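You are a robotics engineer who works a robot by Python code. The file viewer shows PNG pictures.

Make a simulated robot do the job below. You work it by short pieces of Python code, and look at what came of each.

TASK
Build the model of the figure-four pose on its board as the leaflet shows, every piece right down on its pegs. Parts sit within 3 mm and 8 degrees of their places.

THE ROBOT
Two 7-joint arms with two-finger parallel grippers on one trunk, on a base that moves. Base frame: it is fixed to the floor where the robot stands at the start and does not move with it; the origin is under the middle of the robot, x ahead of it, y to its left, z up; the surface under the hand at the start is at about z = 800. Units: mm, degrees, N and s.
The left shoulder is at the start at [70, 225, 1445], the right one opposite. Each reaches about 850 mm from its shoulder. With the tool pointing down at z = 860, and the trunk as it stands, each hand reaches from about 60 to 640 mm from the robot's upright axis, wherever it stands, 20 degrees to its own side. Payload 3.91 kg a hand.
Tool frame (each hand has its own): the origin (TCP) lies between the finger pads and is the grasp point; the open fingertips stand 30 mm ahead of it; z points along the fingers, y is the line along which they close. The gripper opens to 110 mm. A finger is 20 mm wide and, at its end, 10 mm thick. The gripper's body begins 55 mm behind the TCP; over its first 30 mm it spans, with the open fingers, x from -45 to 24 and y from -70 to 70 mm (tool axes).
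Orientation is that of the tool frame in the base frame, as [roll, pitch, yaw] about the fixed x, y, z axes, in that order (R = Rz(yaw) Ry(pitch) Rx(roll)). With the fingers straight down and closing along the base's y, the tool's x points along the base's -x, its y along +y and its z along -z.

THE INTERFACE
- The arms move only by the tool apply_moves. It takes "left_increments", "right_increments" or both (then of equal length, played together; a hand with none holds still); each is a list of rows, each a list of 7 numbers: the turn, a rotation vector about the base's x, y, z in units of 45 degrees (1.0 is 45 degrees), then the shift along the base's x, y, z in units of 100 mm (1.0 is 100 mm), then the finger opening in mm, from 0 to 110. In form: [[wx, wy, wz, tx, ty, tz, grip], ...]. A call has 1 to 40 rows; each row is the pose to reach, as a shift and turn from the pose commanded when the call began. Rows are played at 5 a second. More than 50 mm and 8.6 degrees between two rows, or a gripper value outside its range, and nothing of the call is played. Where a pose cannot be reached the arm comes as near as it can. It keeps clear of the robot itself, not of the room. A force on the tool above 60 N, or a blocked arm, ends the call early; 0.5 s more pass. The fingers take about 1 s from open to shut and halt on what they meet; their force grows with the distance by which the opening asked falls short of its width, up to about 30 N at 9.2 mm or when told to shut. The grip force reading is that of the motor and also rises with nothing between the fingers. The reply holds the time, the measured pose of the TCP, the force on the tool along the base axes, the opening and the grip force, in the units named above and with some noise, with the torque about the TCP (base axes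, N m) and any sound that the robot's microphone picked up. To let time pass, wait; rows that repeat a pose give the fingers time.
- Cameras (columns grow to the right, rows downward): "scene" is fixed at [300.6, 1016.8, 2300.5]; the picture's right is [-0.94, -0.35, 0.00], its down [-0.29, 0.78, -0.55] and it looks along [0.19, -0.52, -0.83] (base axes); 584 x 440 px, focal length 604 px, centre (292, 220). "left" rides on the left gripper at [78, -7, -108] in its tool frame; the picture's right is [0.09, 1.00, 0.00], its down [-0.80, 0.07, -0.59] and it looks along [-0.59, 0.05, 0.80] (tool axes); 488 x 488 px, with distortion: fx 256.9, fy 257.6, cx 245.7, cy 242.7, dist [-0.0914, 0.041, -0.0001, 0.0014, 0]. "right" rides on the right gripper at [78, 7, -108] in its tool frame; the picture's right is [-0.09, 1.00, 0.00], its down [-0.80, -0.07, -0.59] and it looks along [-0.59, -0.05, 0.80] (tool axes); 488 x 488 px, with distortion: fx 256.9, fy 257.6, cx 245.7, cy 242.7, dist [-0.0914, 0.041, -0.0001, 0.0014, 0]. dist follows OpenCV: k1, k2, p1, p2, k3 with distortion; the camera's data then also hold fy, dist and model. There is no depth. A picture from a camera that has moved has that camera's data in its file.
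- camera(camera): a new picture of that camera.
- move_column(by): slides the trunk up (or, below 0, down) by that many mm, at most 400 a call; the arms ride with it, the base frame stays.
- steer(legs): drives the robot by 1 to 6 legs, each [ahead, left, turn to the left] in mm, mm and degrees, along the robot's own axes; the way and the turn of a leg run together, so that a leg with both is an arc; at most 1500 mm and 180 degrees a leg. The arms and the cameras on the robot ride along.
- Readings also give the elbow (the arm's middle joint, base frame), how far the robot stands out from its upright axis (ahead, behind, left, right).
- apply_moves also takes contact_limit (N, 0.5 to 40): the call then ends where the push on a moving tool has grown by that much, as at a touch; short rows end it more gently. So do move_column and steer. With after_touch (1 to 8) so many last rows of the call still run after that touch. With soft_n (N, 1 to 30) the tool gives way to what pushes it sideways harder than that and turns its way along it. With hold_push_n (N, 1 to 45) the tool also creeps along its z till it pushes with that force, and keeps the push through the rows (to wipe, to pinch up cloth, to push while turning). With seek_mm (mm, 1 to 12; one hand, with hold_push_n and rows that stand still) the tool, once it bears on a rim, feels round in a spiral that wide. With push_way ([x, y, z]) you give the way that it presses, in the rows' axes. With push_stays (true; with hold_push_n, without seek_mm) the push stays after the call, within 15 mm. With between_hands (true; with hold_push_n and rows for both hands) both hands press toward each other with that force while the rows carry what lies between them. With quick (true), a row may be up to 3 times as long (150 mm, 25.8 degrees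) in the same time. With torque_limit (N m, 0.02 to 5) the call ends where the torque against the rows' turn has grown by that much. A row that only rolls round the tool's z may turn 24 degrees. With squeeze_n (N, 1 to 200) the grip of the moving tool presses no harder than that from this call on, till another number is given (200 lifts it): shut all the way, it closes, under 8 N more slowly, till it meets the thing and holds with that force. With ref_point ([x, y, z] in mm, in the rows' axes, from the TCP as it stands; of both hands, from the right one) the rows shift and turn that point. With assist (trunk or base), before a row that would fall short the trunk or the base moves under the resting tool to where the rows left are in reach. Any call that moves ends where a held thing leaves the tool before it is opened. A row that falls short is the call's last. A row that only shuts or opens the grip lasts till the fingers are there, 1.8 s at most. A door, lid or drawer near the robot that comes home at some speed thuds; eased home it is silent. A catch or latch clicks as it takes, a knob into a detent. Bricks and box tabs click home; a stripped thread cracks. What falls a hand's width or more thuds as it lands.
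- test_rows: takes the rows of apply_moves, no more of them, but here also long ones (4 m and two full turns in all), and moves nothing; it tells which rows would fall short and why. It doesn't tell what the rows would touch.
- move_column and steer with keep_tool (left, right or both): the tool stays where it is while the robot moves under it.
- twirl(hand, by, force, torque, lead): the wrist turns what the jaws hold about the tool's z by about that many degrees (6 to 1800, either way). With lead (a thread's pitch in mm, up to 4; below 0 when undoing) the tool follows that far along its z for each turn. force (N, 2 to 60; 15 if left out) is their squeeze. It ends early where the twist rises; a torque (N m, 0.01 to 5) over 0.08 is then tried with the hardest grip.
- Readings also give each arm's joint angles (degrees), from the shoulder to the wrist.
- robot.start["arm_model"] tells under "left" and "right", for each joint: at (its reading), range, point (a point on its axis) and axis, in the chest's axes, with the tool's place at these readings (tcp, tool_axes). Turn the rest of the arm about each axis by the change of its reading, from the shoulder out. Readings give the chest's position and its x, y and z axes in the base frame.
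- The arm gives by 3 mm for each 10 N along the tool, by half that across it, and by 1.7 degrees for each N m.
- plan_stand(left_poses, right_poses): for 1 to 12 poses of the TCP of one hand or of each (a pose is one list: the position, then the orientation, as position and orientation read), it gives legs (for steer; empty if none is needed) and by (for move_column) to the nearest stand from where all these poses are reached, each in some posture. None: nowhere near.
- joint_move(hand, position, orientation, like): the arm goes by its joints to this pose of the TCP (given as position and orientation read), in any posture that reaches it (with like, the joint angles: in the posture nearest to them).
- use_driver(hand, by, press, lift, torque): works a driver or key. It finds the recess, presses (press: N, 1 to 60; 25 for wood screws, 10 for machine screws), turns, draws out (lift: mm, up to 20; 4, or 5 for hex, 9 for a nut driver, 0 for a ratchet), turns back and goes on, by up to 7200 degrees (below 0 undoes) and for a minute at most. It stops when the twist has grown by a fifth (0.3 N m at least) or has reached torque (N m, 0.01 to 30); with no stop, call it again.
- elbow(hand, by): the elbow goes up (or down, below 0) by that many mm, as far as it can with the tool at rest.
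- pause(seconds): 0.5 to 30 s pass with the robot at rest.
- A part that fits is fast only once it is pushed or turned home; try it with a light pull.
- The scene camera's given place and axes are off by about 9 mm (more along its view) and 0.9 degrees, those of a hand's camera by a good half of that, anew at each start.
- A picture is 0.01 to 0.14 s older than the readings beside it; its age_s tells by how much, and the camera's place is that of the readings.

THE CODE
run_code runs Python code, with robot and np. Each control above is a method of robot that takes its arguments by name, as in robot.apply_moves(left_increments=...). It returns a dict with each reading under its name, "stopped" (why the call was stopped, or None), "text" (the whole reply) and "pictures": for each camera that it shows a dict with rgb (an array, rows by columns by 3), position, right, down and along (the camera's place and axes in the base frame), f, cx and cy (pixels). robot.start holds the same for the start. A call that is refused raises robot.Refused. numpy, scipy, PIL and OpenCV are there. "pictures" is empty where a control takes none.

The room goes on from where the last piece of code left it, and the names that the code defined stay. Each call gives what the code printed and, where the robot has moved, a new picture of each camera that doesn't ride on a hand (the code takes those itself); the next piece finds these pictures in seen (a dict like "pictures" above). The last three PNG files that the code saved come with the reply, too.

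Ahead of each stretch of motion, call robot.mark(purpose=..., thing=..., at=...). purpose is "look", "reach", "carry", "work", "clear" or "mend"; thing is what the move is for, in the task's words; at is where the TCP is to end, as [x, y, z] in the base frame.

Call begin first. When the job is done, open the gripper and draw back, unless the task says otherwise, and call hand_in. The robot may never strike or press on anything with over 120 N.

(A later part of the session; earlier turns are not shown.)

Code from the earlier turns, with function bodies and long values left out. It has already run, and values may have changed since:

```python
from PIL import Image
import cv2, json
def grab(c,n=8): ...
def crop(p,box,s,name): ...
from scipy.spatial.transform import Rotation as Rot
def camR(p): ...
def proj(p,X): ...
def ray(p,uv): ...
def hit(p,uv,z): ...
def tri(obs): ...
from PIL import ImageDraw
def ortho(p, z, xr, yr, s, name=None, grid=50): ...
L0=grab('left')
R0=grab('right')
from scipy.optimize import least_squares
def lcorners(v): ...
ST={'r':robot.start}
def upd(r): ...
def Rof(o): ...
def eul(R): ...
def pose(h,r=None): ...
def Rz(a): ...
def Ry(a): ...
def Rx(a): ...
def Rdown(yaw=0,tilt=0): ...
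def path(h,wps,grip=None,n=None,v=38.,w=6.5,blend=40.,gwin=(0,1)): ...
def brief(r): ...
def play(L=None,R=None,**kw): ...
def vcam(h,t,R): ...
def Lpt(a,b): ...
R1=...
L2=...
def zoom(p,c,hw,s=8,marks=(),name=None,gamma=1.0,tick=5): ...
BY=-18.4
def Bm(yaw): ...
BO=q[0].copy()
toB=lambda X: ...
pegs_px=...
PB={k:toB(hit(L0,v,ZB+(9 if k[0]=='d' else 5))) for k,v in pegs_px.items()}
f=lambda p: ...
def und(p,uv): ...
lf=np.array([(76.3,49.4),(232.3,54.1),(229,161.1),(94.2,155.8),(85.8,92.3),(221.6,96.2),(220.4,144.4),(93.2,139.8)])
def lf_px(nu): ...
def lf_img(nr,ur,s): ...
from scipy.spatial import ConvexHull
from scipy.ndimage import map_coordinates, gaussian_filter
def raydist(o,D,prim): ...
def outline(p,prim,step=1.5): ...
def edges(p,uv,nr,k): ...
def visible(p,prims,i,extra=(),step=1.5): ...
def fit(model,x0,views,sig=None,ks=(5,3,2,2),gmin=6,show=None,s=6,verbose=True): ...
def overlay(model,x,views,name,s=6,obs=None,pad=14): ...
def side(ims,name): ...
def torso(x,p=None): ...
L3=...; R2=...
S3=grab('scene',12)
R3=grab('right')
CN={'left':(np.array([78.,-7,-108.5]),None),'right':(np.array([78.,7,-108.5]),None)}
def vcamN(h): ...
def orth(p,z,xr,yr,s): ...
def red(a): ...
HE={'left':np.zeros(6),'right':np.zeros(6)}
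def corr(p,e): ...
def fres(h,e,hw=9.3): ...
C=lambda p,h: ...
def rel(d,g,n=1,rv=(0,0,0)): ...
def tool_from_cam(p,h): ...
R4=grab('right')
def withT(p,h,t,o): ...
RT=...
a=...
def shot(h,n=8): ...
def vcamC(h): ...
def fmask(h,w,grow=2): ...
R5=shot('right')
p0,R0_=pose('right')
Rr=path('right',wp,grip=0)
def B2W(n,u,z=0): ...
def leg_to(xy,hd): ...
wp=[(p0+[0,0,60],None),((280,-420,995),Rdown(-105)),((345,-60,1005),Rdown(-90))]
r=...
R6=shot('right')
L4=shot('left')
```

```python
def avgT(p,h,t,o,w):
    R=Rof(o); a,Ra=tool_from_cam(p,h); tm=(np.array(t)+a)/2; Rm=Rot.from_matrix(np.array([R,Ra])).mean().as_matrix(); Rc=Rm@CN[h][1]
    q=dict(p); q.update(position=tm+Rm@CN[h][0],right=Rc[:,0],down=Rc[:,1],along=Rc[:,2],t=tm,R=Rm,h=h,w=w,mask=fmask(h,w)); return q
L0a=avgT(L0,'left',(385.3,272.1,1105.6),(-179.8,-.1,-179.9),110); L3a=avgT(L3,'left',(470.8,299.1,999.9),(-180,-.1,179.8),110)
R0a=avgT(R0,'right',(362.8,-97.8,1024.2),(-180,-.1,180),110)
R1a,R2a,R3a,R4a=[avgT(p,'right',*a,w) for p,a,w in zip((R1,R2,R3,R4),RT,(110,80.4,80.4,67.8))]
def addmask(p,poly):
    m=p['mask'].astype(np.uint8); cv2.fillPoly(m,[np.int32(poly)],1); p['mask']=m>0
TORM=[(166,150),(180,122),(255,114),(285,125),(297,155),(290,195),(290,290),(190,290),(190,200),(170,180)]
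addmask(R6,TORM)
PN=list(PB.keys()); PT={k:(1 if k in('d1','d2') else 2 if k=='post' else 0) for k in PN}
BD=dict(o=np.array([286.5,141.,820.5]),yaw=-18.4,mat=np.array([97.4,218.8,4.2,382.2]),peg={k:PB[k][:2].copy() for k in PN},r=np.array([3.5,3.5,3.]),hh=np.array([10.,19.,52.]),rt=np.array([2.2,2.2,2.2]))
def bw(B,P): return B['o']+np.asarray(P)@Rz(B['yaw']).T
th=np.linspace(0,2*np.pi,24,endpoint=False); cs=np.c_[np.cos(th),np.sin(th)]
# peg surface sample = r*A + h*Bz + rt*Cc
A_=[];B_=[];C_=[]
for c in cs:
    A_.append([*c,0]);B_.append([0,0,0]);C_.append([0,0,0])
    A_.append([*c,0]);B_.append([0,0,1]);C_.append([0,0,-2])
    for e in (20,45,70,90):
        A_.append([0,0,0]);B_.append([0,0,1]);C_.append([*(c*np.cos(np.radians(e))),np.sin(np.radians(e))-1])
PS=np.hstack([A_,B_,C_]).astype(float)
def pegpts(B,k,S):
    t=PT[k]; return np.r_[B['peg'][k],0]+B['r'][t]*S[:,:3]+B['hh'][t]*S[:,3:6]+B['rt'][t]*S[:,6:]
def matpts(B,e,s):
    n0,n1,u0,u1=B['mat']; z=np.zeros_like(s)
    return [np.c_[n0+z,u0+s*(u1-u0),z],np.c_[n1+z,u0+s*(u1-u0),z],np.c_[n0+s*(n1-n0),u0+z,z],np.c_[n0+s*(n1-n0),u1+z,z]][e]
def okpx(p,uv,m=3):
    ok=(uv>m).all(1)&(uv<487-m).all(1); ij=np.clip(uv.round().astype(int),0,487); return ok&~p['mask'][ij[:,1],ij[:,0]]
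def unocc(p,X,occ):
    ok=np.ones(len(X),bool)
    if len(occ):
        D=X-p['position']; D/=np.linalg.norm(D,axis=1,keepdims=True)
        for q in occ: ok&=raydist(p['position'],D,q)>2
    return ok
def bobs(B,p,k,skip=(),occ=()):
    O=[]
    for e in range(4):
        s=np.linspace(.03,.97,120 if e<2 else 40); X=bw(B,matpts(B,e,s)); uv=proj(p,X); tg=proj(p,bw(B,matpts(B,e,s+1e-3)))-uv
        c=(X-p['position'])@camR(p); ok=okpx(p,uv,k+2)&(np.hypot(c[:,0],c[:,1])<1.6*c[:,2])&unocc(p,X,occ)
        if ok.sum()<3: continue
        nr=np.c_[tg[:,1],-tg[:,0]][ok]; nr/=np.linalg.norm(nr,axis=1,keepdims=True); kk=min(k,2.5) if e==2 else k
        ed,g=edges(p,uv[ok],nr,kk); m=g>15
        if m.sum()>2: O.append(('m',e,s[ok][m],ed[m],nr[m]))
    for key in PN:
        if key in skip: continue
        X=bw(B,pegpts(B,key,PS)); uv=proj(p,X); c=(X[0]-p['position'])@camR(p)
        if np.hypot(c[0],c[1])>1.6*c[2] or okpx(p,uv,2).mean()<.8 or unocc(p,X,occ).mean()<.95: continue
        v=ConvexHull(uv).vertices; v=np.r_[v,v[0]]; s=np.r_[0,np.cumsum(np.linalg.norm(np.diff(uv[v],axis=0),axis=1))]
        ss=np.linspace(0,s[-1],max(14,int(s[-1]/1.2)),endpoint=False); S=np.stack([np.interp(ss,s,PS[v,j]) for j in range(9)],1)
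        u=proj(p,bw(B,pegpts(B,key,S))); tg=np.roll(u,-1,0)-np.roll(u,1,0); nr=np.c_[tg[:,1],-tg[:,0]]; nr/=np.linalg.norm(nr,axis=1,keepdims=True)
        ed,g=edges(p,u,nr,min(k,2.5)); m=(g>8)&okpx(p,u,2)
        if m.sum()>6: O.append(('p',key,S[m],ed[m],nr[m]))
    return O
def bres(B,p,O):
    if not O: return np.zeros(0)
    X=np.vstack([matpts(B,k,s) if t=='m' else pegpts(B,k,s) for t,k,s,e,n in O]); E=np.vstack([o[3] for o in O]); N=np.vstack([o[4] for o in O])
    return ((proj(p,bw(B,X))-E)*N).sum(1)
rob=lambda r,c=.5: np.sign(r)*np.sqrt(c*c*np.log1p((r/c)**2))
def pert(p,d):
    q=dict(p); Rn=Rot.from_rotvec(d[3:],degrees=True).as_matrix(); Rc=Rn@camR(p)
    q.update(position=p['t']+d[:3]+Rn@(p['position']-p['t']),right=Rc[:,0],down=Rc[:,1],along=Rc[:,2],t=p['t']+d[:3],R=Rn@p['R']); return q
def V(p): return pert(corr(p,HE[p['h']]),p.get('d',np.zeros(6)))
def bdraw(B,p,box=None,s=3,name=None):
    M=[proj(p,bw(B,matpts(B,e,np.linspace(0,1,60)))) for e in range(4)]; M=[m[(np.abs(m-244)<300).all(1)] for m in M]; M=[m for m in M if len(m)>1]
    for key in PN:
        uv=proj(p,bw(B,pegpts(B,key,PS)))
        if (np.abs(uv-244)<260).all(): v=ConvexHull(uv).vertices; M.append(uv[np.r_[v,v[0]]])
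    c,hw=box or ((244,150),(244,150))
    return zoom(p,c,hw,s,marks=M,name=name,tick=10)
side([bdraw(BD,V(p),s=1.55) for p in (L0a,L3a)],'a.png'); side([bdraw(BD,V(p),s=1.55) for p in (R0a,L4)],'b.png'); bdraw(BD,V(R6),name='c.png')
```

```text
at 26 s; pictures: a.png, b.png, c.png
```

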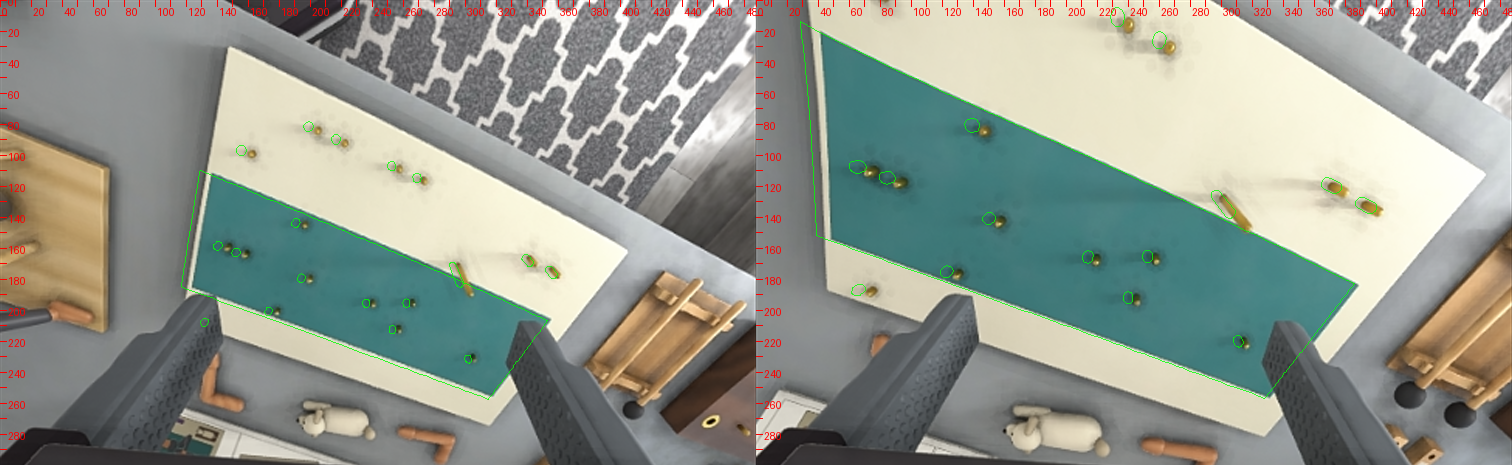

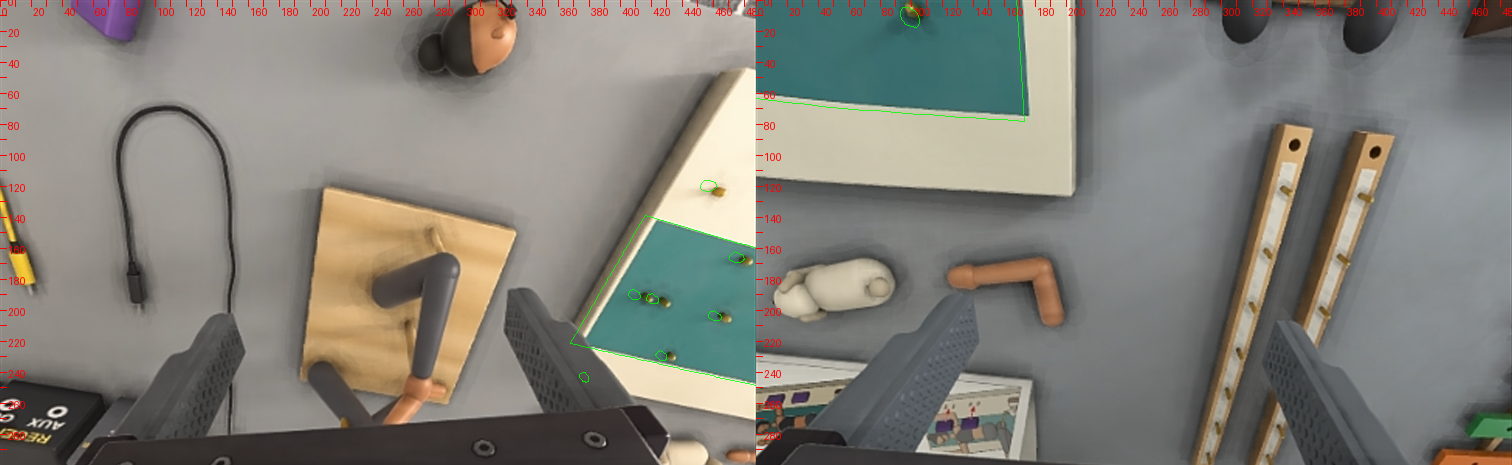

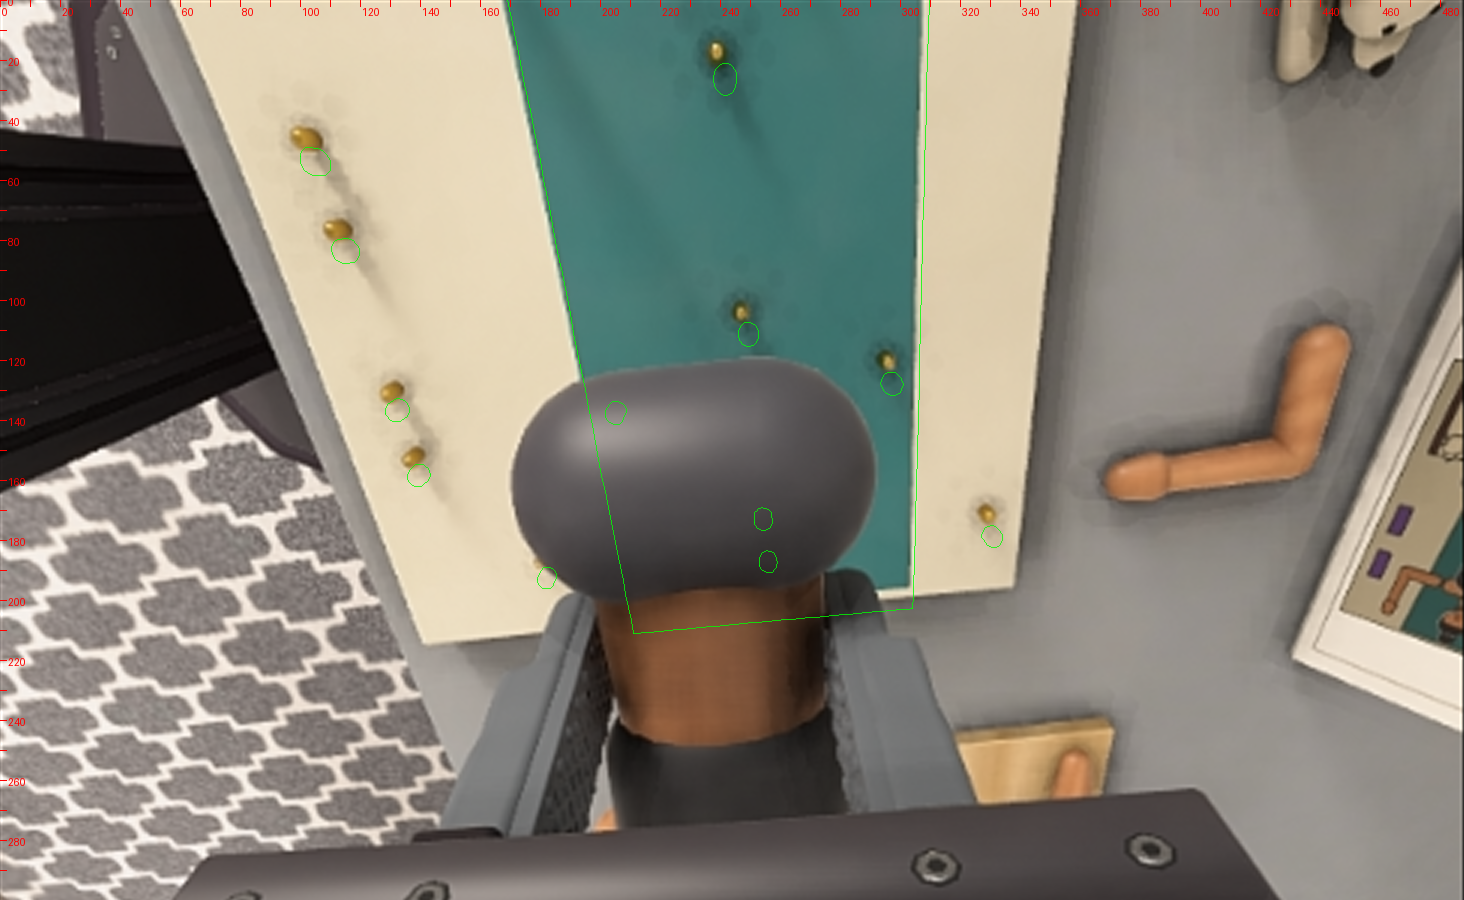

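```python
import copy,time
v=V(L0a); zb=820.
q=hit(v,[(147.5,30),(404.7,162),(315.7,274.3),(136.5,111.3),(355,205.7),(317.7,255.2),(123.7,185)],zb)
BD['o']=q[0].copy(); BD['yaw']=np.degrees(np.arctan2(*(q[4]-q[3])[1::-1]))-90+.08
tb=lambda X:(np.asarray(X)-BD['o'])@Rz(BD['yaw']); qb=tb(q); print(BD['o'],BD['yaw'],qb.round(1))
BD['mat']=np.array([qb[3:5,0].mean(),qb[5:7,0].mean(),(qb[3,1]+qb[6,1])/2,qb[4:6,1].mean()])
for k,u in pegs_px.items(): BD['peg'][k]=tb(hit(v,u,zb+(9 if k[0]=='d' else 5)))[:2]
BD['peg']['post']=tb(hit(v,(295,170.5),zb))[:2]; BD['peg']['aFh']=tb(hit(V(L3a),(74.3,187.7),zb+5))[:2]
BD['hh']=np.array([10.,20.,68.]); BD['r']=np.array([3.1,3.1,2.8]); BD['rt']=np.array([1.6,1.6,1.6])
def BA(views,ks=(4,2.5,2),free_model=True):
    global BD
    B0=copy.deepcopy(BD)
    def pack():
        return np.r_[BD['o'],BD['yaw'],BD['mat'][[1,3]],np.concatenate([BD['peg'][k] for k in PN]),BD['r'],BD['hh'],BD['rt'],HE['left'],HE['right'],np.concatenate([p.get('d',np.zeros(6)) for p in views])]
    def unpack(x):
        B=dict(o=x[:3].copy(),yaw=x[3],mat=np.array([B0['mat'][0],x[4],B0['mat'][2],x[5]])); i=6
        B['peg']={k:x[i+2*j:i+2*j+2].copy() for j,k in enumerate(PN)}; i+=2*len(PN)
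        B['r'],B['hh'],B['rt']=x[i:i+3].copy(),x[i+3:i+6].copy(),x[i+6:i+9].copy(); i+=9
        return B,{'left':x[i:i+6].copy(),'right':x[i+6:i+12].copy()},x[i+12:].reshape(-1,6).copy()
    x0=pack(); nb=6+2*len(PN)+9; x=x0.copy()
    for k in ks:
        OB=[bobs(BD,V(p),k,p.get('skip',()),p.get('occ',())) for p in views]
        def res(x):
            B,H,D=unpack(x); r=[rob(bres(B,pert(corr(p,H[p['h']]),d),O),max(.5,k/4))/.7 for p,d,O in zip(views,D,OB)]
            r+=[(D/[.55,.55,.55,.06,.06,.06]).ravel(),(x[:nb]-x0[:nb])/np.r_[[20]*6,[3]*(2*len(PN)),[1]*3,[5]*3,[.5]*3]]
            for h in H: r+=[fres(h,H[h])/.6,H[h][:3]/[4,4,7],H[h][3:]/.4]
            return np.concatenate(r)
        s=least_squares(res,x,x_scale=1.,max_nfev=8); x=s.x; BD,H,D=unpack(x); HE.update(H)
        for p,d in zip(views,D): p['d']=d
    for p,O in zip(views,OB):
        r=bres(BD,V(p),O); print(p['h'],len(r),'mad',np.median(np.abs(r)).round(2),'d',p['d'].round(2))
    cov=np.sqrt(np.diag(np.linalg.inv(s.jac.T@s.jac)))
    print('o',BD['o'].round(2),'yaw',round(BD['yaw'],3),'mat',BD['mat'].round(2),'r',BD['r'].round(2),'h',BD['hh'].round(1),'rt',BD['rt'].round(2),'sd',cov[:4].round(2))
    print({k:v.round(1).tolist() for k,v in BD['peg'].items()})
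    for i,h in enumerate(('left','right')): print(h,HE[h].round(2),'sd',cov[nb+6*i:nb+6*i+6].round(2),vcamC(h)['position'].round(1),np.abs(fres(h,HE[h])).max().round(1))
VW=[L0a,L3a,R0a,L4,R6]; t0=time.time(); BA(VW,ks=(5,3,2,2)); print(time.time()-t0)
bdraw(BD,V(L3a),name='a.png'); bdraw(BD,V(R6),name='c.png')
```

```text
[289.64426636 150.08925654 820.        ] -18.217657058868824 [[  0.    0.    0. ]
 [  0.8 398.4   0. ]
 [258.  397.7   0. ]
 [ 95.2   4.1   0. ]
 [ 95.7 373.5   0. ]
 [213.4 373.6   0. ]
 [214.4   4.3   0. ]]
left 554 mad 0.1 d [ 0.59 -0.31  0.41  0.01 -0.05  0.01]
left 630 mad 0.1 d [-0.18  0.23 -0.52 -0.01  0.03  0.01]
right 198 mad 0.11 d [-0.19 -0.28  0.31  0.01 -0.01 -0.01]
left 91 mad 0.13 d [-0.49 -0.15 -0.04 -0.    0.02 -0.01]
right 239 mad 0.16 d [ 0.27  0.51 -0.16  0.01 -0.01 -0.01]
o [291.88 150.19 821.86] yaw -18.233 mat [ 95.43 215.13   4.2  374.01] r [2.61 2.75 2.61] h [11.5 19.6 69.7] rt [1.71 1.48 1.69] sd [0.38 0.51 0.57 0.08]
{'tH': [155.2, 186.0], 'tS': [155.4, 117.0], 'h1': [155.5, 50.9], 'h2': [155.4, 33.0], 'aNs': [105.9, 96.2], 'aNh': [66.2, 35.2], 'aFs': [204.6, 96.1], 'lAh': [172.4, 224.1], 'lAf': [172.4, 318.7], 'lBh': [138.3, 224.1], 'd1': [48.2, 310.1], 'd2': [48.2, 338.4], 'b1a': [27.1, 82.3], 'b1b': [27.2, 106.2], 'b2a': [27.2, 157.2], 'b2b': [27.2, 181.1], 'post': [84.3, 248.7], 'aFh': [244.2, 35.4]}
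left [ 4.59 -3.04 10.29 -0.27  0.15 -0.11] sd [0.33 0.35 0.4  0.11 0.09 0.08] [ 74.8  -2.1 -98.4] 0.6
right [ 3.97  2.93 -3.56  0.01  0.17  0.29] sd [0.37 0.42 0.4  0.14 0.1  0.09] [  77.4   10.9 -113.1] 0.9
20.725309133529663
at 26 s; pictures: a.png, c.png
```

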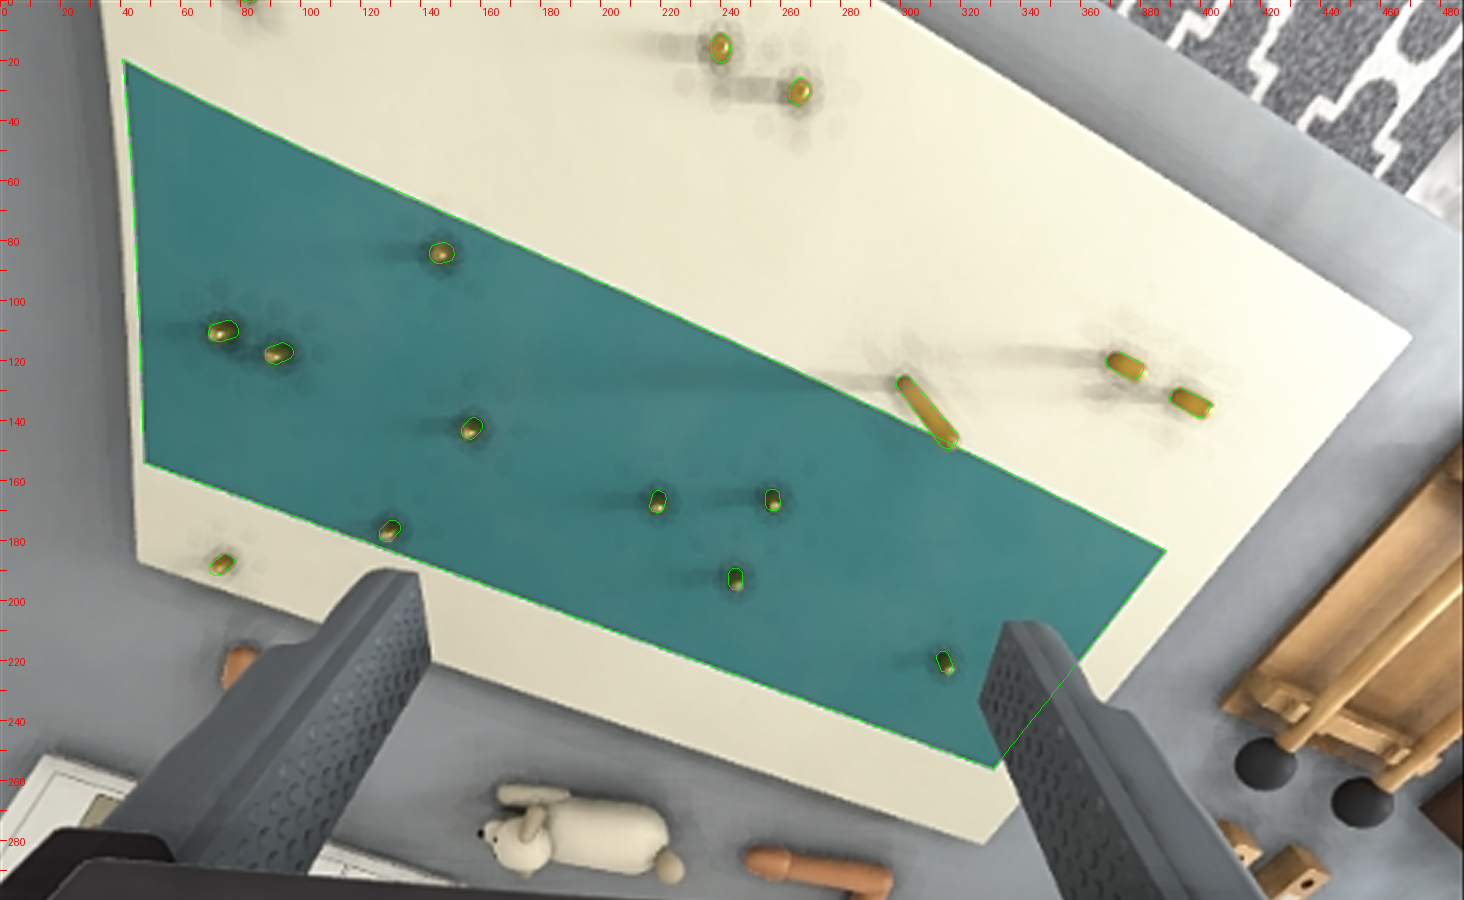

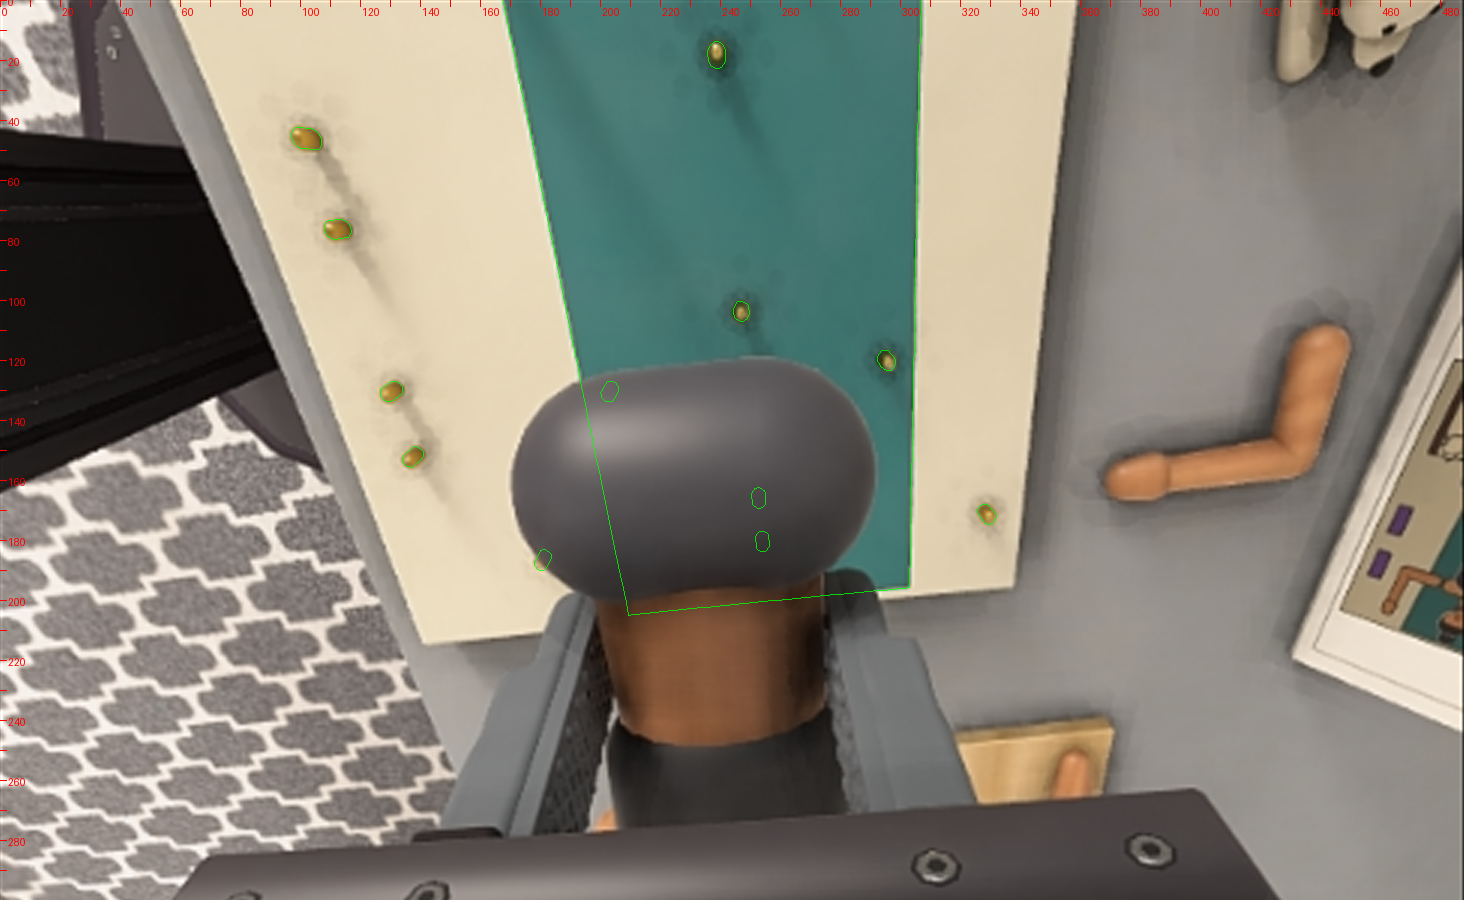

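```python
n0,n1,u0,u1=BD['mat']; sc_=(u1-u0)/378
bd=np.array([(n0-97.4*sc_,u0-4.2*sc_),(n0-97.4*sc_,u1+25*sc_),(n1+45.2*sc_,u1+25*sc_),(n1+45.2*sc_,u0-4.2*sc_),(n0,u0),(n0,u1),(n1,u1),(n1,u0)])
Hl,_=cv2.findHomography(bd.astype(np.float64),und(L2,lf)); print((lf_px(bd)-lf).round(2).tolist())
def lf_arr(nr,ur,s):
    ns=np.arange(nr[1],nr[0],-1/s); us=np.arange(ur[1],ur[0],-1/s)
    G=np.stack(np.broadcast_arrays(ns[:,None],us[None,:]),-1)
    uv=lf_px(G.reshape(-1,2)).reshape(G.shape)
    return np.stack([map_coordinates(L2['f32'][...,c],[uv[...,1],uv[...,0]],order=3) for c in range(3)],-1)
def lf_img(nr,ur,s,circ=()):
    a=lf_arr(nr,ur,s); im=Image.fromarray((np.clip(a/230,0,1)**.65*255).astype(np.uint8)); d=ImageDraw.Draw(im,'RGBA')
    for v,r,col in [(v,2.6,(255,255,0)) for v in BD['peg'].values()]+[(c[:2],c[2],(0,255,0,150)) for c in circ]:
        x,y=(ur[1]-v[1])*s,(nr[1]-v[0])*s; d.ellipse([x-r*s,y-r*s,x+r*s,y+r*s],outline=col); d.point((x,y),fill=col)
    for n in range(0,270,10):
        d.line([(0,(nr[1]-n)*s),(im.width,(nr[1]-n)*s)],fill=(255,255,255,35)); d.text((0,(nr[1]-n)*s-5),str(n),fill=(255,0,0))
    for u in range(0,420,10):
        d.line([((ur[1]-u)*s,0),((ur[1]-u)*s,im.height)],fill=(255,255,255,35)); d.text(((ur[1]-u)*s-6,0),str(u),fill=(255,0,0))
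    return im
lf_img((100,210),(0,215),7,[(155.3+s*12,186,19.2) for s in(-1,1)]+[(155.3+s*25.6,96,11.9) for s in(-1,1)]+[(155.3,77,7.8)]).save('a.png')
import matplotlib; matplotlib.use('Agg'); import matplotlib.pyplot as plt
fig,ax=plt.subplots(2,1,figsize=(15,8))
a=lf_arr((152,158.6),(-5,225),5).mean(0); us=np.arange(225,-5,-.2)
for c,col in enumerate('rgb'): ax[0].plot(us,a[:,c],col)
ax[0].set_xticks(range(0,226,5)); ax[0].grid()
a=lf_arr((145,166),(355,405),5).mean(0); us=np.arange(405,355,-.2)
for c,col in enumerate('rgb'): ax[1].plot(us,a[:,c],col)
ax[1].grid(); plt.tight_layout(); plt.savefig('b.png')
```

```text
[[0.2, -0.18], [0.01, -0.08], [-0.08, 0.02], [0.15, -0.11], [-0.25, 0.14], [-0.03, 0.01], [0.21, -0.15], [-0.08, -0.08]]
Traceback (most recent call last):
  File "code27", line 20, in <module>
    import matplotlib; matplotlib.use('Agg'); import matplotlib.pyplot as plt
    ^^^^^^^^^^^^^^^^^
ModuleNotFoundError: No module named 'matplotlib'
at 26 s; pictures: a.png
```

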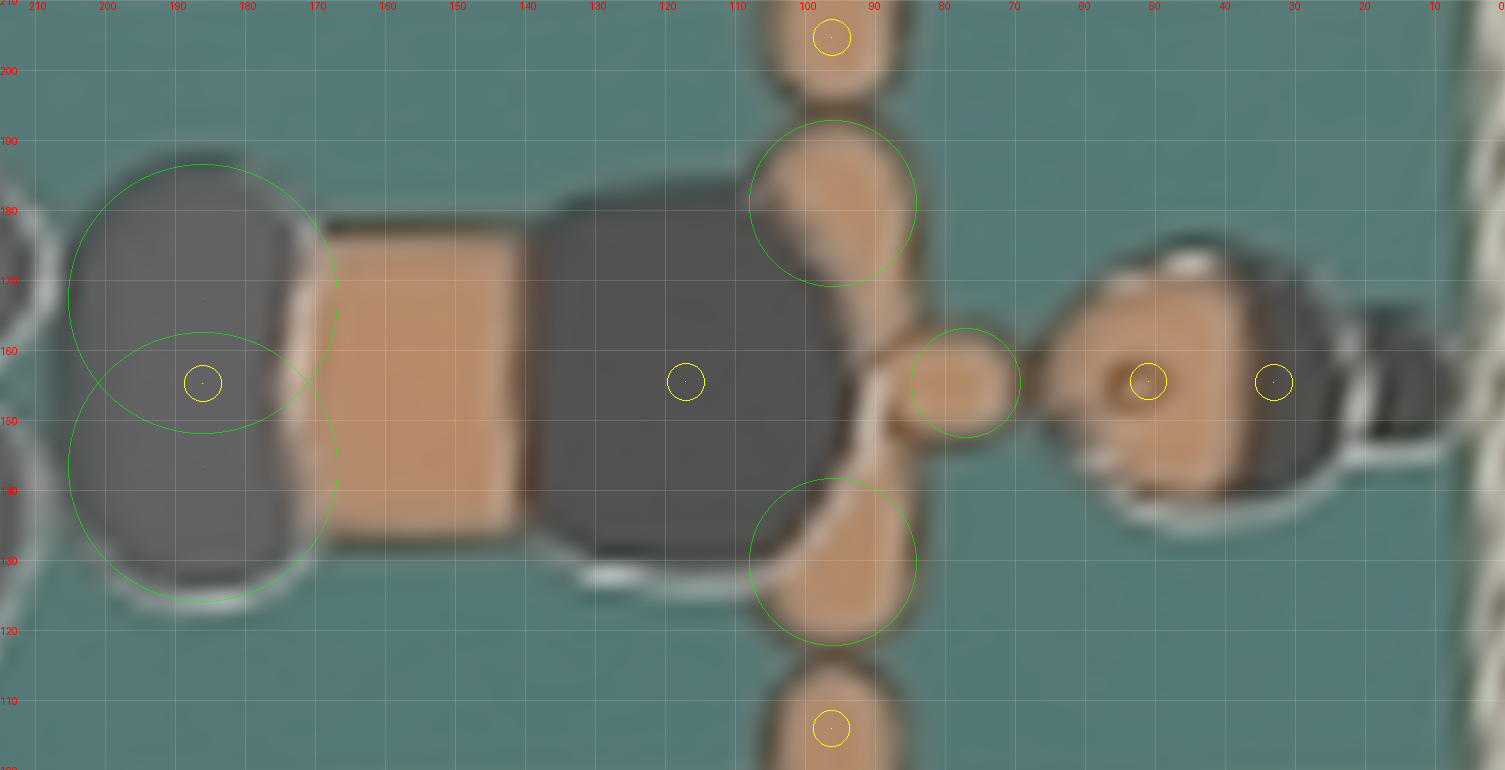

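```python
def torsoV(x,p):
    y=x[:13].copy(); i=p['i']; y[:3]+=x[13+3*i:16+3*i]; return torso(y)
Vs=[V(p) for p in (R2a,R3a,R4a)]
for i,p in enumerate(Vs): p['i']=i
x0=np.r_[266.5,-560,795,-112.6,19.2,12.2,90,25.6,11.9,14.8,109,7.8,17,np.zeros(9)]
xx=fit(torsoV,x0,Vs,sig=[99,99,9,99,2,2,.2,2,2,5,.3,2,5]+[.6]*9,ks=(6,4,2,2),show='b.png',s=5)
print('hip centre z',xx[2]+xx[4])
def toolview(p):
    q=dict(p); v=vcamC(p['h']); q.update({k:v[k] for k in('position','right','down','along')}); return q
def hipm(x,p=None):
    c=x[:3]; d=np.array([np.sin(np.radians(x[3])),np.cos(np.radians(x[3])),np.radians(x[6])])*x[5]
    return [(c-d,x[4],c+d,x[4])],[(c+[-26,-6,3],19,c+[-26,6,3],19)]
for p in (R5,R6):
    q=toolview(p); q['mask']=fmask('right',43.2)
    xh=fit(hipm,[31,0,19,0,xx[4],xx[5],0],[q],sig=[9,9,9,3,.05,.05,2],ks=(5,3,2),show='a.png')
    xh2=fit(hipm,[31,0,833-xx[2]-xx[4],0,xx[4],xx[5],0],[q],sig=[9,9,.05,3,2,2,2],ks=(5,3,2))
```

```text
x [267.38, -559.37, 793.81, -112.74, 19.65, 11.94, 89.99, 25.7, 11.96, 15.85, 109.01, 7.81, 18.64, -0.38, -0.55, -0.19, 0.75, 0.39, -0.16, -0.37, 0.15, 0.34] rms 0.34 n 538
hip centre z 813.4644432561242
x [33.17, -0.0, 19.3, 1.09, 19.65, 11.94, -0.2] rms 0.36 n 138
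x [32.94, 0.02, 19.54, 1.07, 19.92, 11.65, 0.31] rms 0.36 n 139
x [33.11, -0.1, 20.1, 0.45, 19.65, 11.95, 0.39] rms 0.19 n 169
x [33.32, -0.05, 19.54, 0.46, 19.54, 11.93, 0.38] rms 0.19 n 169
at 26 s; pictures: b.png, a.png
```

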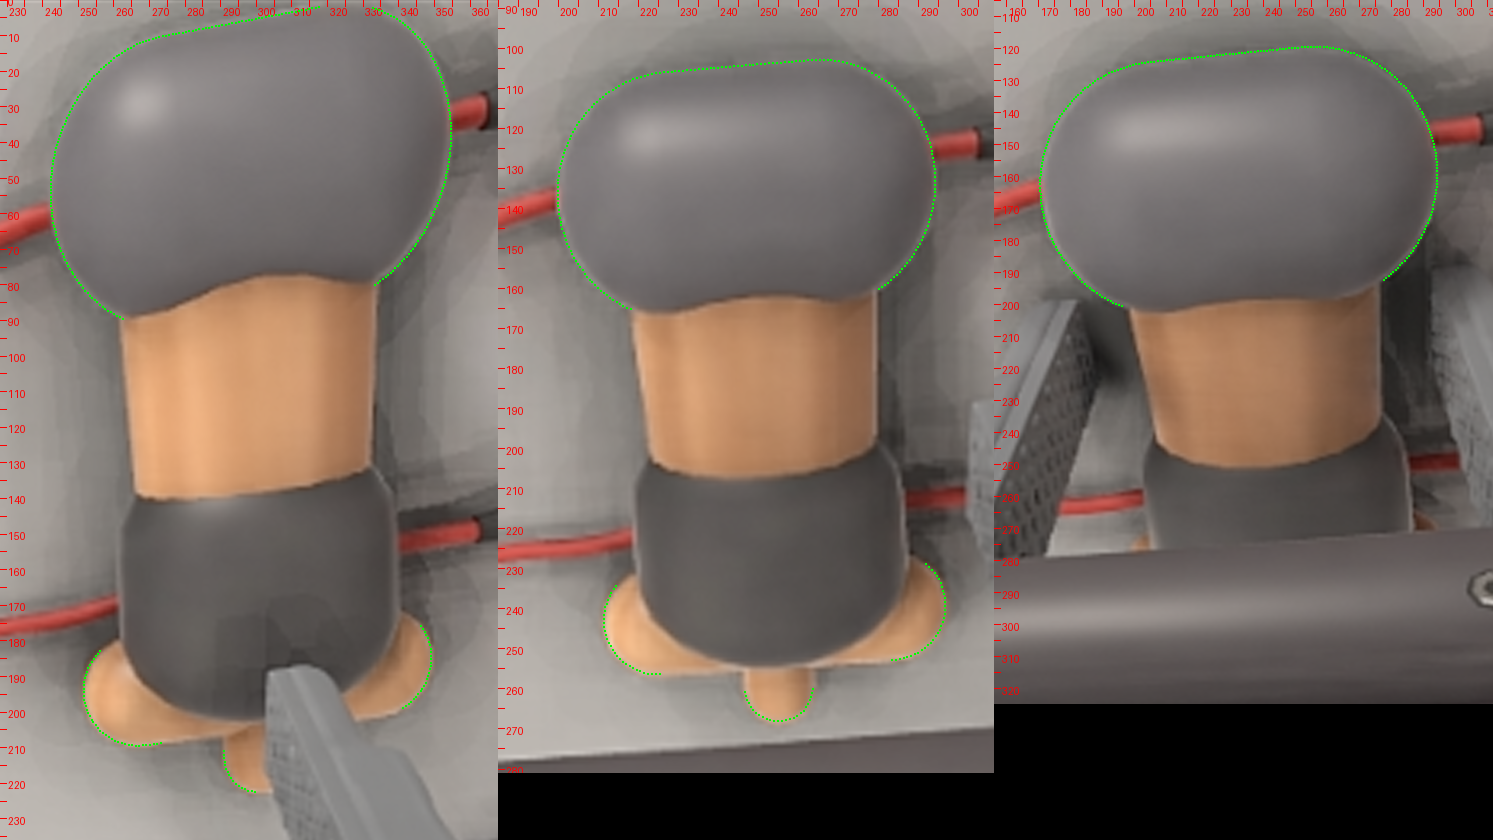

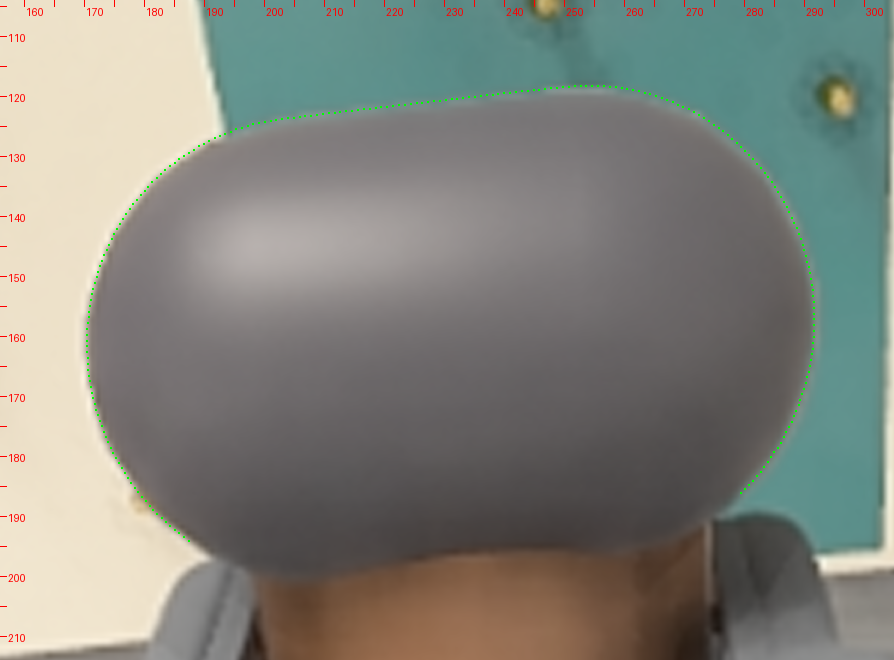

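```python
def Bp(n,u,z=0): return bw(BD,[n,u,z])
def tB(X): return (np.asarray(X)-BD['o'])@Rz(BD['yaw'])
def locate(p,ks=(5,3,2),sig=(1.5,1.5,1.5,.15,.15,.15),quiet=False):
    d=p.get('d',np.zeros(6)).copy(); base=corr(p,HE[p['h']])
    for k in ks:
        O=bobs(BD,pert(base,d),k,p.get('skip',()),p.get('occ',()))
        s=least_squares(lambda d:np.r_[rob(bres(BD,pert(base,d),O),max(.5,k/4))/.7,d/np.array(sig)],d); d=s.x
    p['d']=d; r=bres(BD,V(p),O)
    if not quiet: print('locate d',d.round(2),'sd',np.sqrt(np.diag(np.linalg.inv(s.jac.T@s.jac))).round(2),'mad',np.median(np.abs(r)).round(2),[o[1] for o in O])
    return V(p)
def target(holes,pegs,Rtilt):
    """holes in tool frame (2,3); pegs names; Rtilt: tool orientation with the piece level (any yaw). gives seated TCP pose"""
    H=np.array(holes,float)@Rtilt.T; Pg=np.array([Bp(*BD['peg'][k]) for k in pegs])
    a=np.degrees(np.arctan2(*(Pg[1]-Pg[0])[1::-1])-np.arctan2(*(H[1]-H[0])[1::-1])); R=Rz(a)@Rtilt
    return Pg.mean(0)-R@np.array(holes,float).mean(0),R
def err(v,t,R):
    dv=Rot.from_matrix(R@v['R'].T).as_rotvec(degrees=True); d=t-v['t']
    print('to go (world)',d.round(2),'board',(d@Rz(BD['yaw'])).round(2),'turn',dv.round(2)); return d,dv
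holesT=[(33.2,0,33),(-35.8,.25,33)]
tT,RT_=target(holesT,('tH','tS'),Rdown(0)); print(tT,eul(RT_))
robot.mark(purpose='carry',thing='torso',at=[float(x) for x in tT])
r=play(None,path('right',[(tT+[0,0,70],RT_),(tT+[0,0,19],None)],grip=0,v=30))
R7=shot('right'); addmask(R7,TORM); v=locate(R7); d,dv=err(v,tT,RT_)
bdraw(BD,v,name='a.png')
```

```text
[487.0996655  246.77402099 854.8609279 ] [180.           0.          71.75820429]
left [687.6, 480.1, 998.6] [-180.0, -0.2, 160.9] F [0.2, 0.1, 0.7] T [-0.05, 0.01, 0.01] w 110.0 0.1 q [69.2, 52.8, -95.5, 86.4, -66.9, -11.1, 121.8]
right [486.4, 246.1, 874.1] [179.9, 0.0, 71.7] F [-0.8, 0.3, -0.2] T [0.03, 0.0, 0.01] w 43.2 23.0 q [-2.7, -5.2, -40.0, 78.2, 28.5, -77.9, 101.3]
t 27.7 base [145.8, 349.0, -18.4] chest [150.5, 348.4, 1449.1] stopped: None
  | right joints allow a turn about the tool's z of: [10.0, -360.0]
shot right [486.2 246.  874.4] [1.7995e+02 6.0000e-02 7.1700e+01] diff [-0.5 -0.3  0.6]
locate d [ 1.21  1.03 -0.57 -0.06  0.11  0.05] sd [0.13 0.13 0.16 0.12 0.08 0.04] mad 0.23 [0, 1, 'lAh', 'lBh', 'b1b', 'b2a', 'b2b']
to go (world) [ -0.27  -0.21 -18.96] board [ -0.19  -0.29 -18.96] turn [ 0.13 -0.08  0.01]
at 28 s; pictures: scene, a.png
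```

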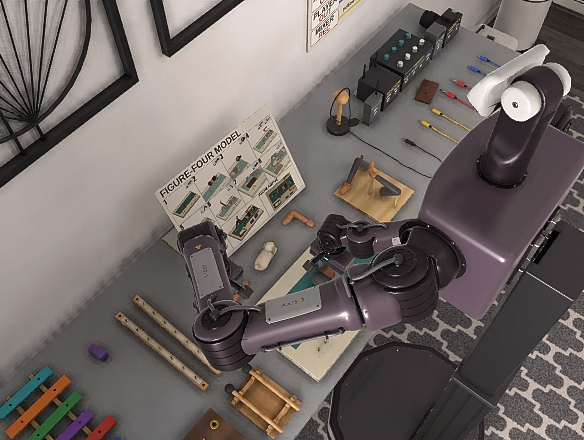

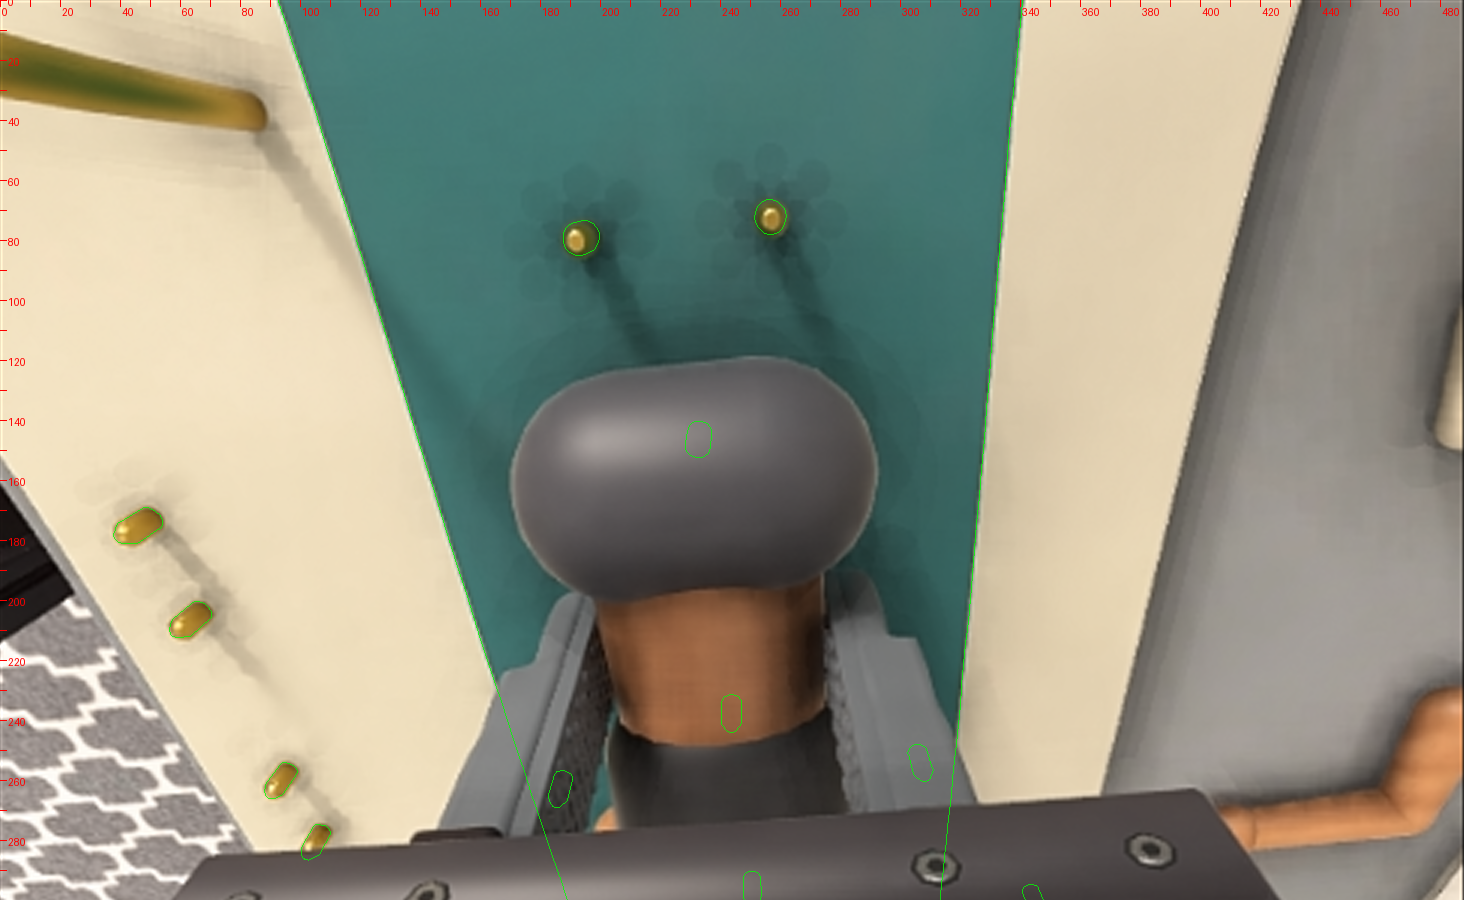

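```python
def downrows(d,dv,g,over=2.,step=2.5):
    dz=d[2]-over; n=int(np.ceil(-dz/step)); rows=[]
    for i in range(1,n+1):
        f=min(1,i/2); rows.append([*(np.array(dv)*f/45).tolist(),d[0]*f/100,d[1]*f/100,dz*i/n/100,float(g)])
    return [[float(x) for x in r] for r in rows]
r=play(None,downrows(d,(0,0,dv[2]),0,step=2.2),contact_limit=6)
R8=shot('right'); addmask(R8,TORM); v=locate(R8); d,dv=err(v,tT,RT_)
q=toolview(R8); q['mask']=fmask('right',43.2); xh=fit(hipm,[33,0,20,0,xx[4],xx[5],0],[q],sig=[9,9,9,3,.05,.05,2],ks=(5,3,2))
print('hip in board',tB(v['t']+v['R']@xh[:3]))
bdraw(BD,v,name='a.png')
```

```text
left [687.7, 480.6, 998.4] [-179.9, -0.2, 160.9] F [0.4, 0.1, 0.5] T [0.0, 0.0, -0.01] w 110.0 0.0 q [69.2, 52.7, -95.5, 86.4, -67.0, -11.1, 121.8]
right [485.9, 246.7, 855.7] [179.8, -0.1, 71.8] F [0.8, 2.4, -0.9] T [0.07, -0.05, 0.0] w 43.2 22.9 q [-2.8, -6.6, -38.0, 74.7, 27.2, -74.6, 100.9]
t 30.5 base [145.8, 349.0, -18.4] chest [150.8, 348.7, 1449.8] stopped: stopped in row 10 (right hand): the force on the tool changed by as much as was asked; the commanded pose now lies on the row's line, as far along as the tool got
  | right joints allow a turn about the tool's z of: [0.0, -360.0]
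  | stopped in row 10 (right hand): the force on the tool changed by as much as was asked; the commanded pose now lies on the row's line, as far along as the tool got
shot right [486.4 246.1 856.9] [ 1.7984e+02 -8.0000e-02  7.1820e+01] diff [ 1.  -1.1  2.3]
locate d [ 0.96  1.33 -0.09 -0.07  0.15  0.02] sd [0.1  0.09 0.15 0.12 0.08 0.04] mad 0.27 [0, 1, 'lAh', 'lBh', 'b2a', 'b2b']
to go (world) [-0.25 -0.71 -1.91] board [-0.02 -0.75 -1.91] turn [ 0.04  0.03 -0.08]
x [33.34, 0.01, 18.9, 0.11, 19.65, 11.94, 0.05] rms 0.16 n 169
hip in board [155.19833732 186.89471381  15.9828797 ]
at 30 s; pictures: scene, a.png
```

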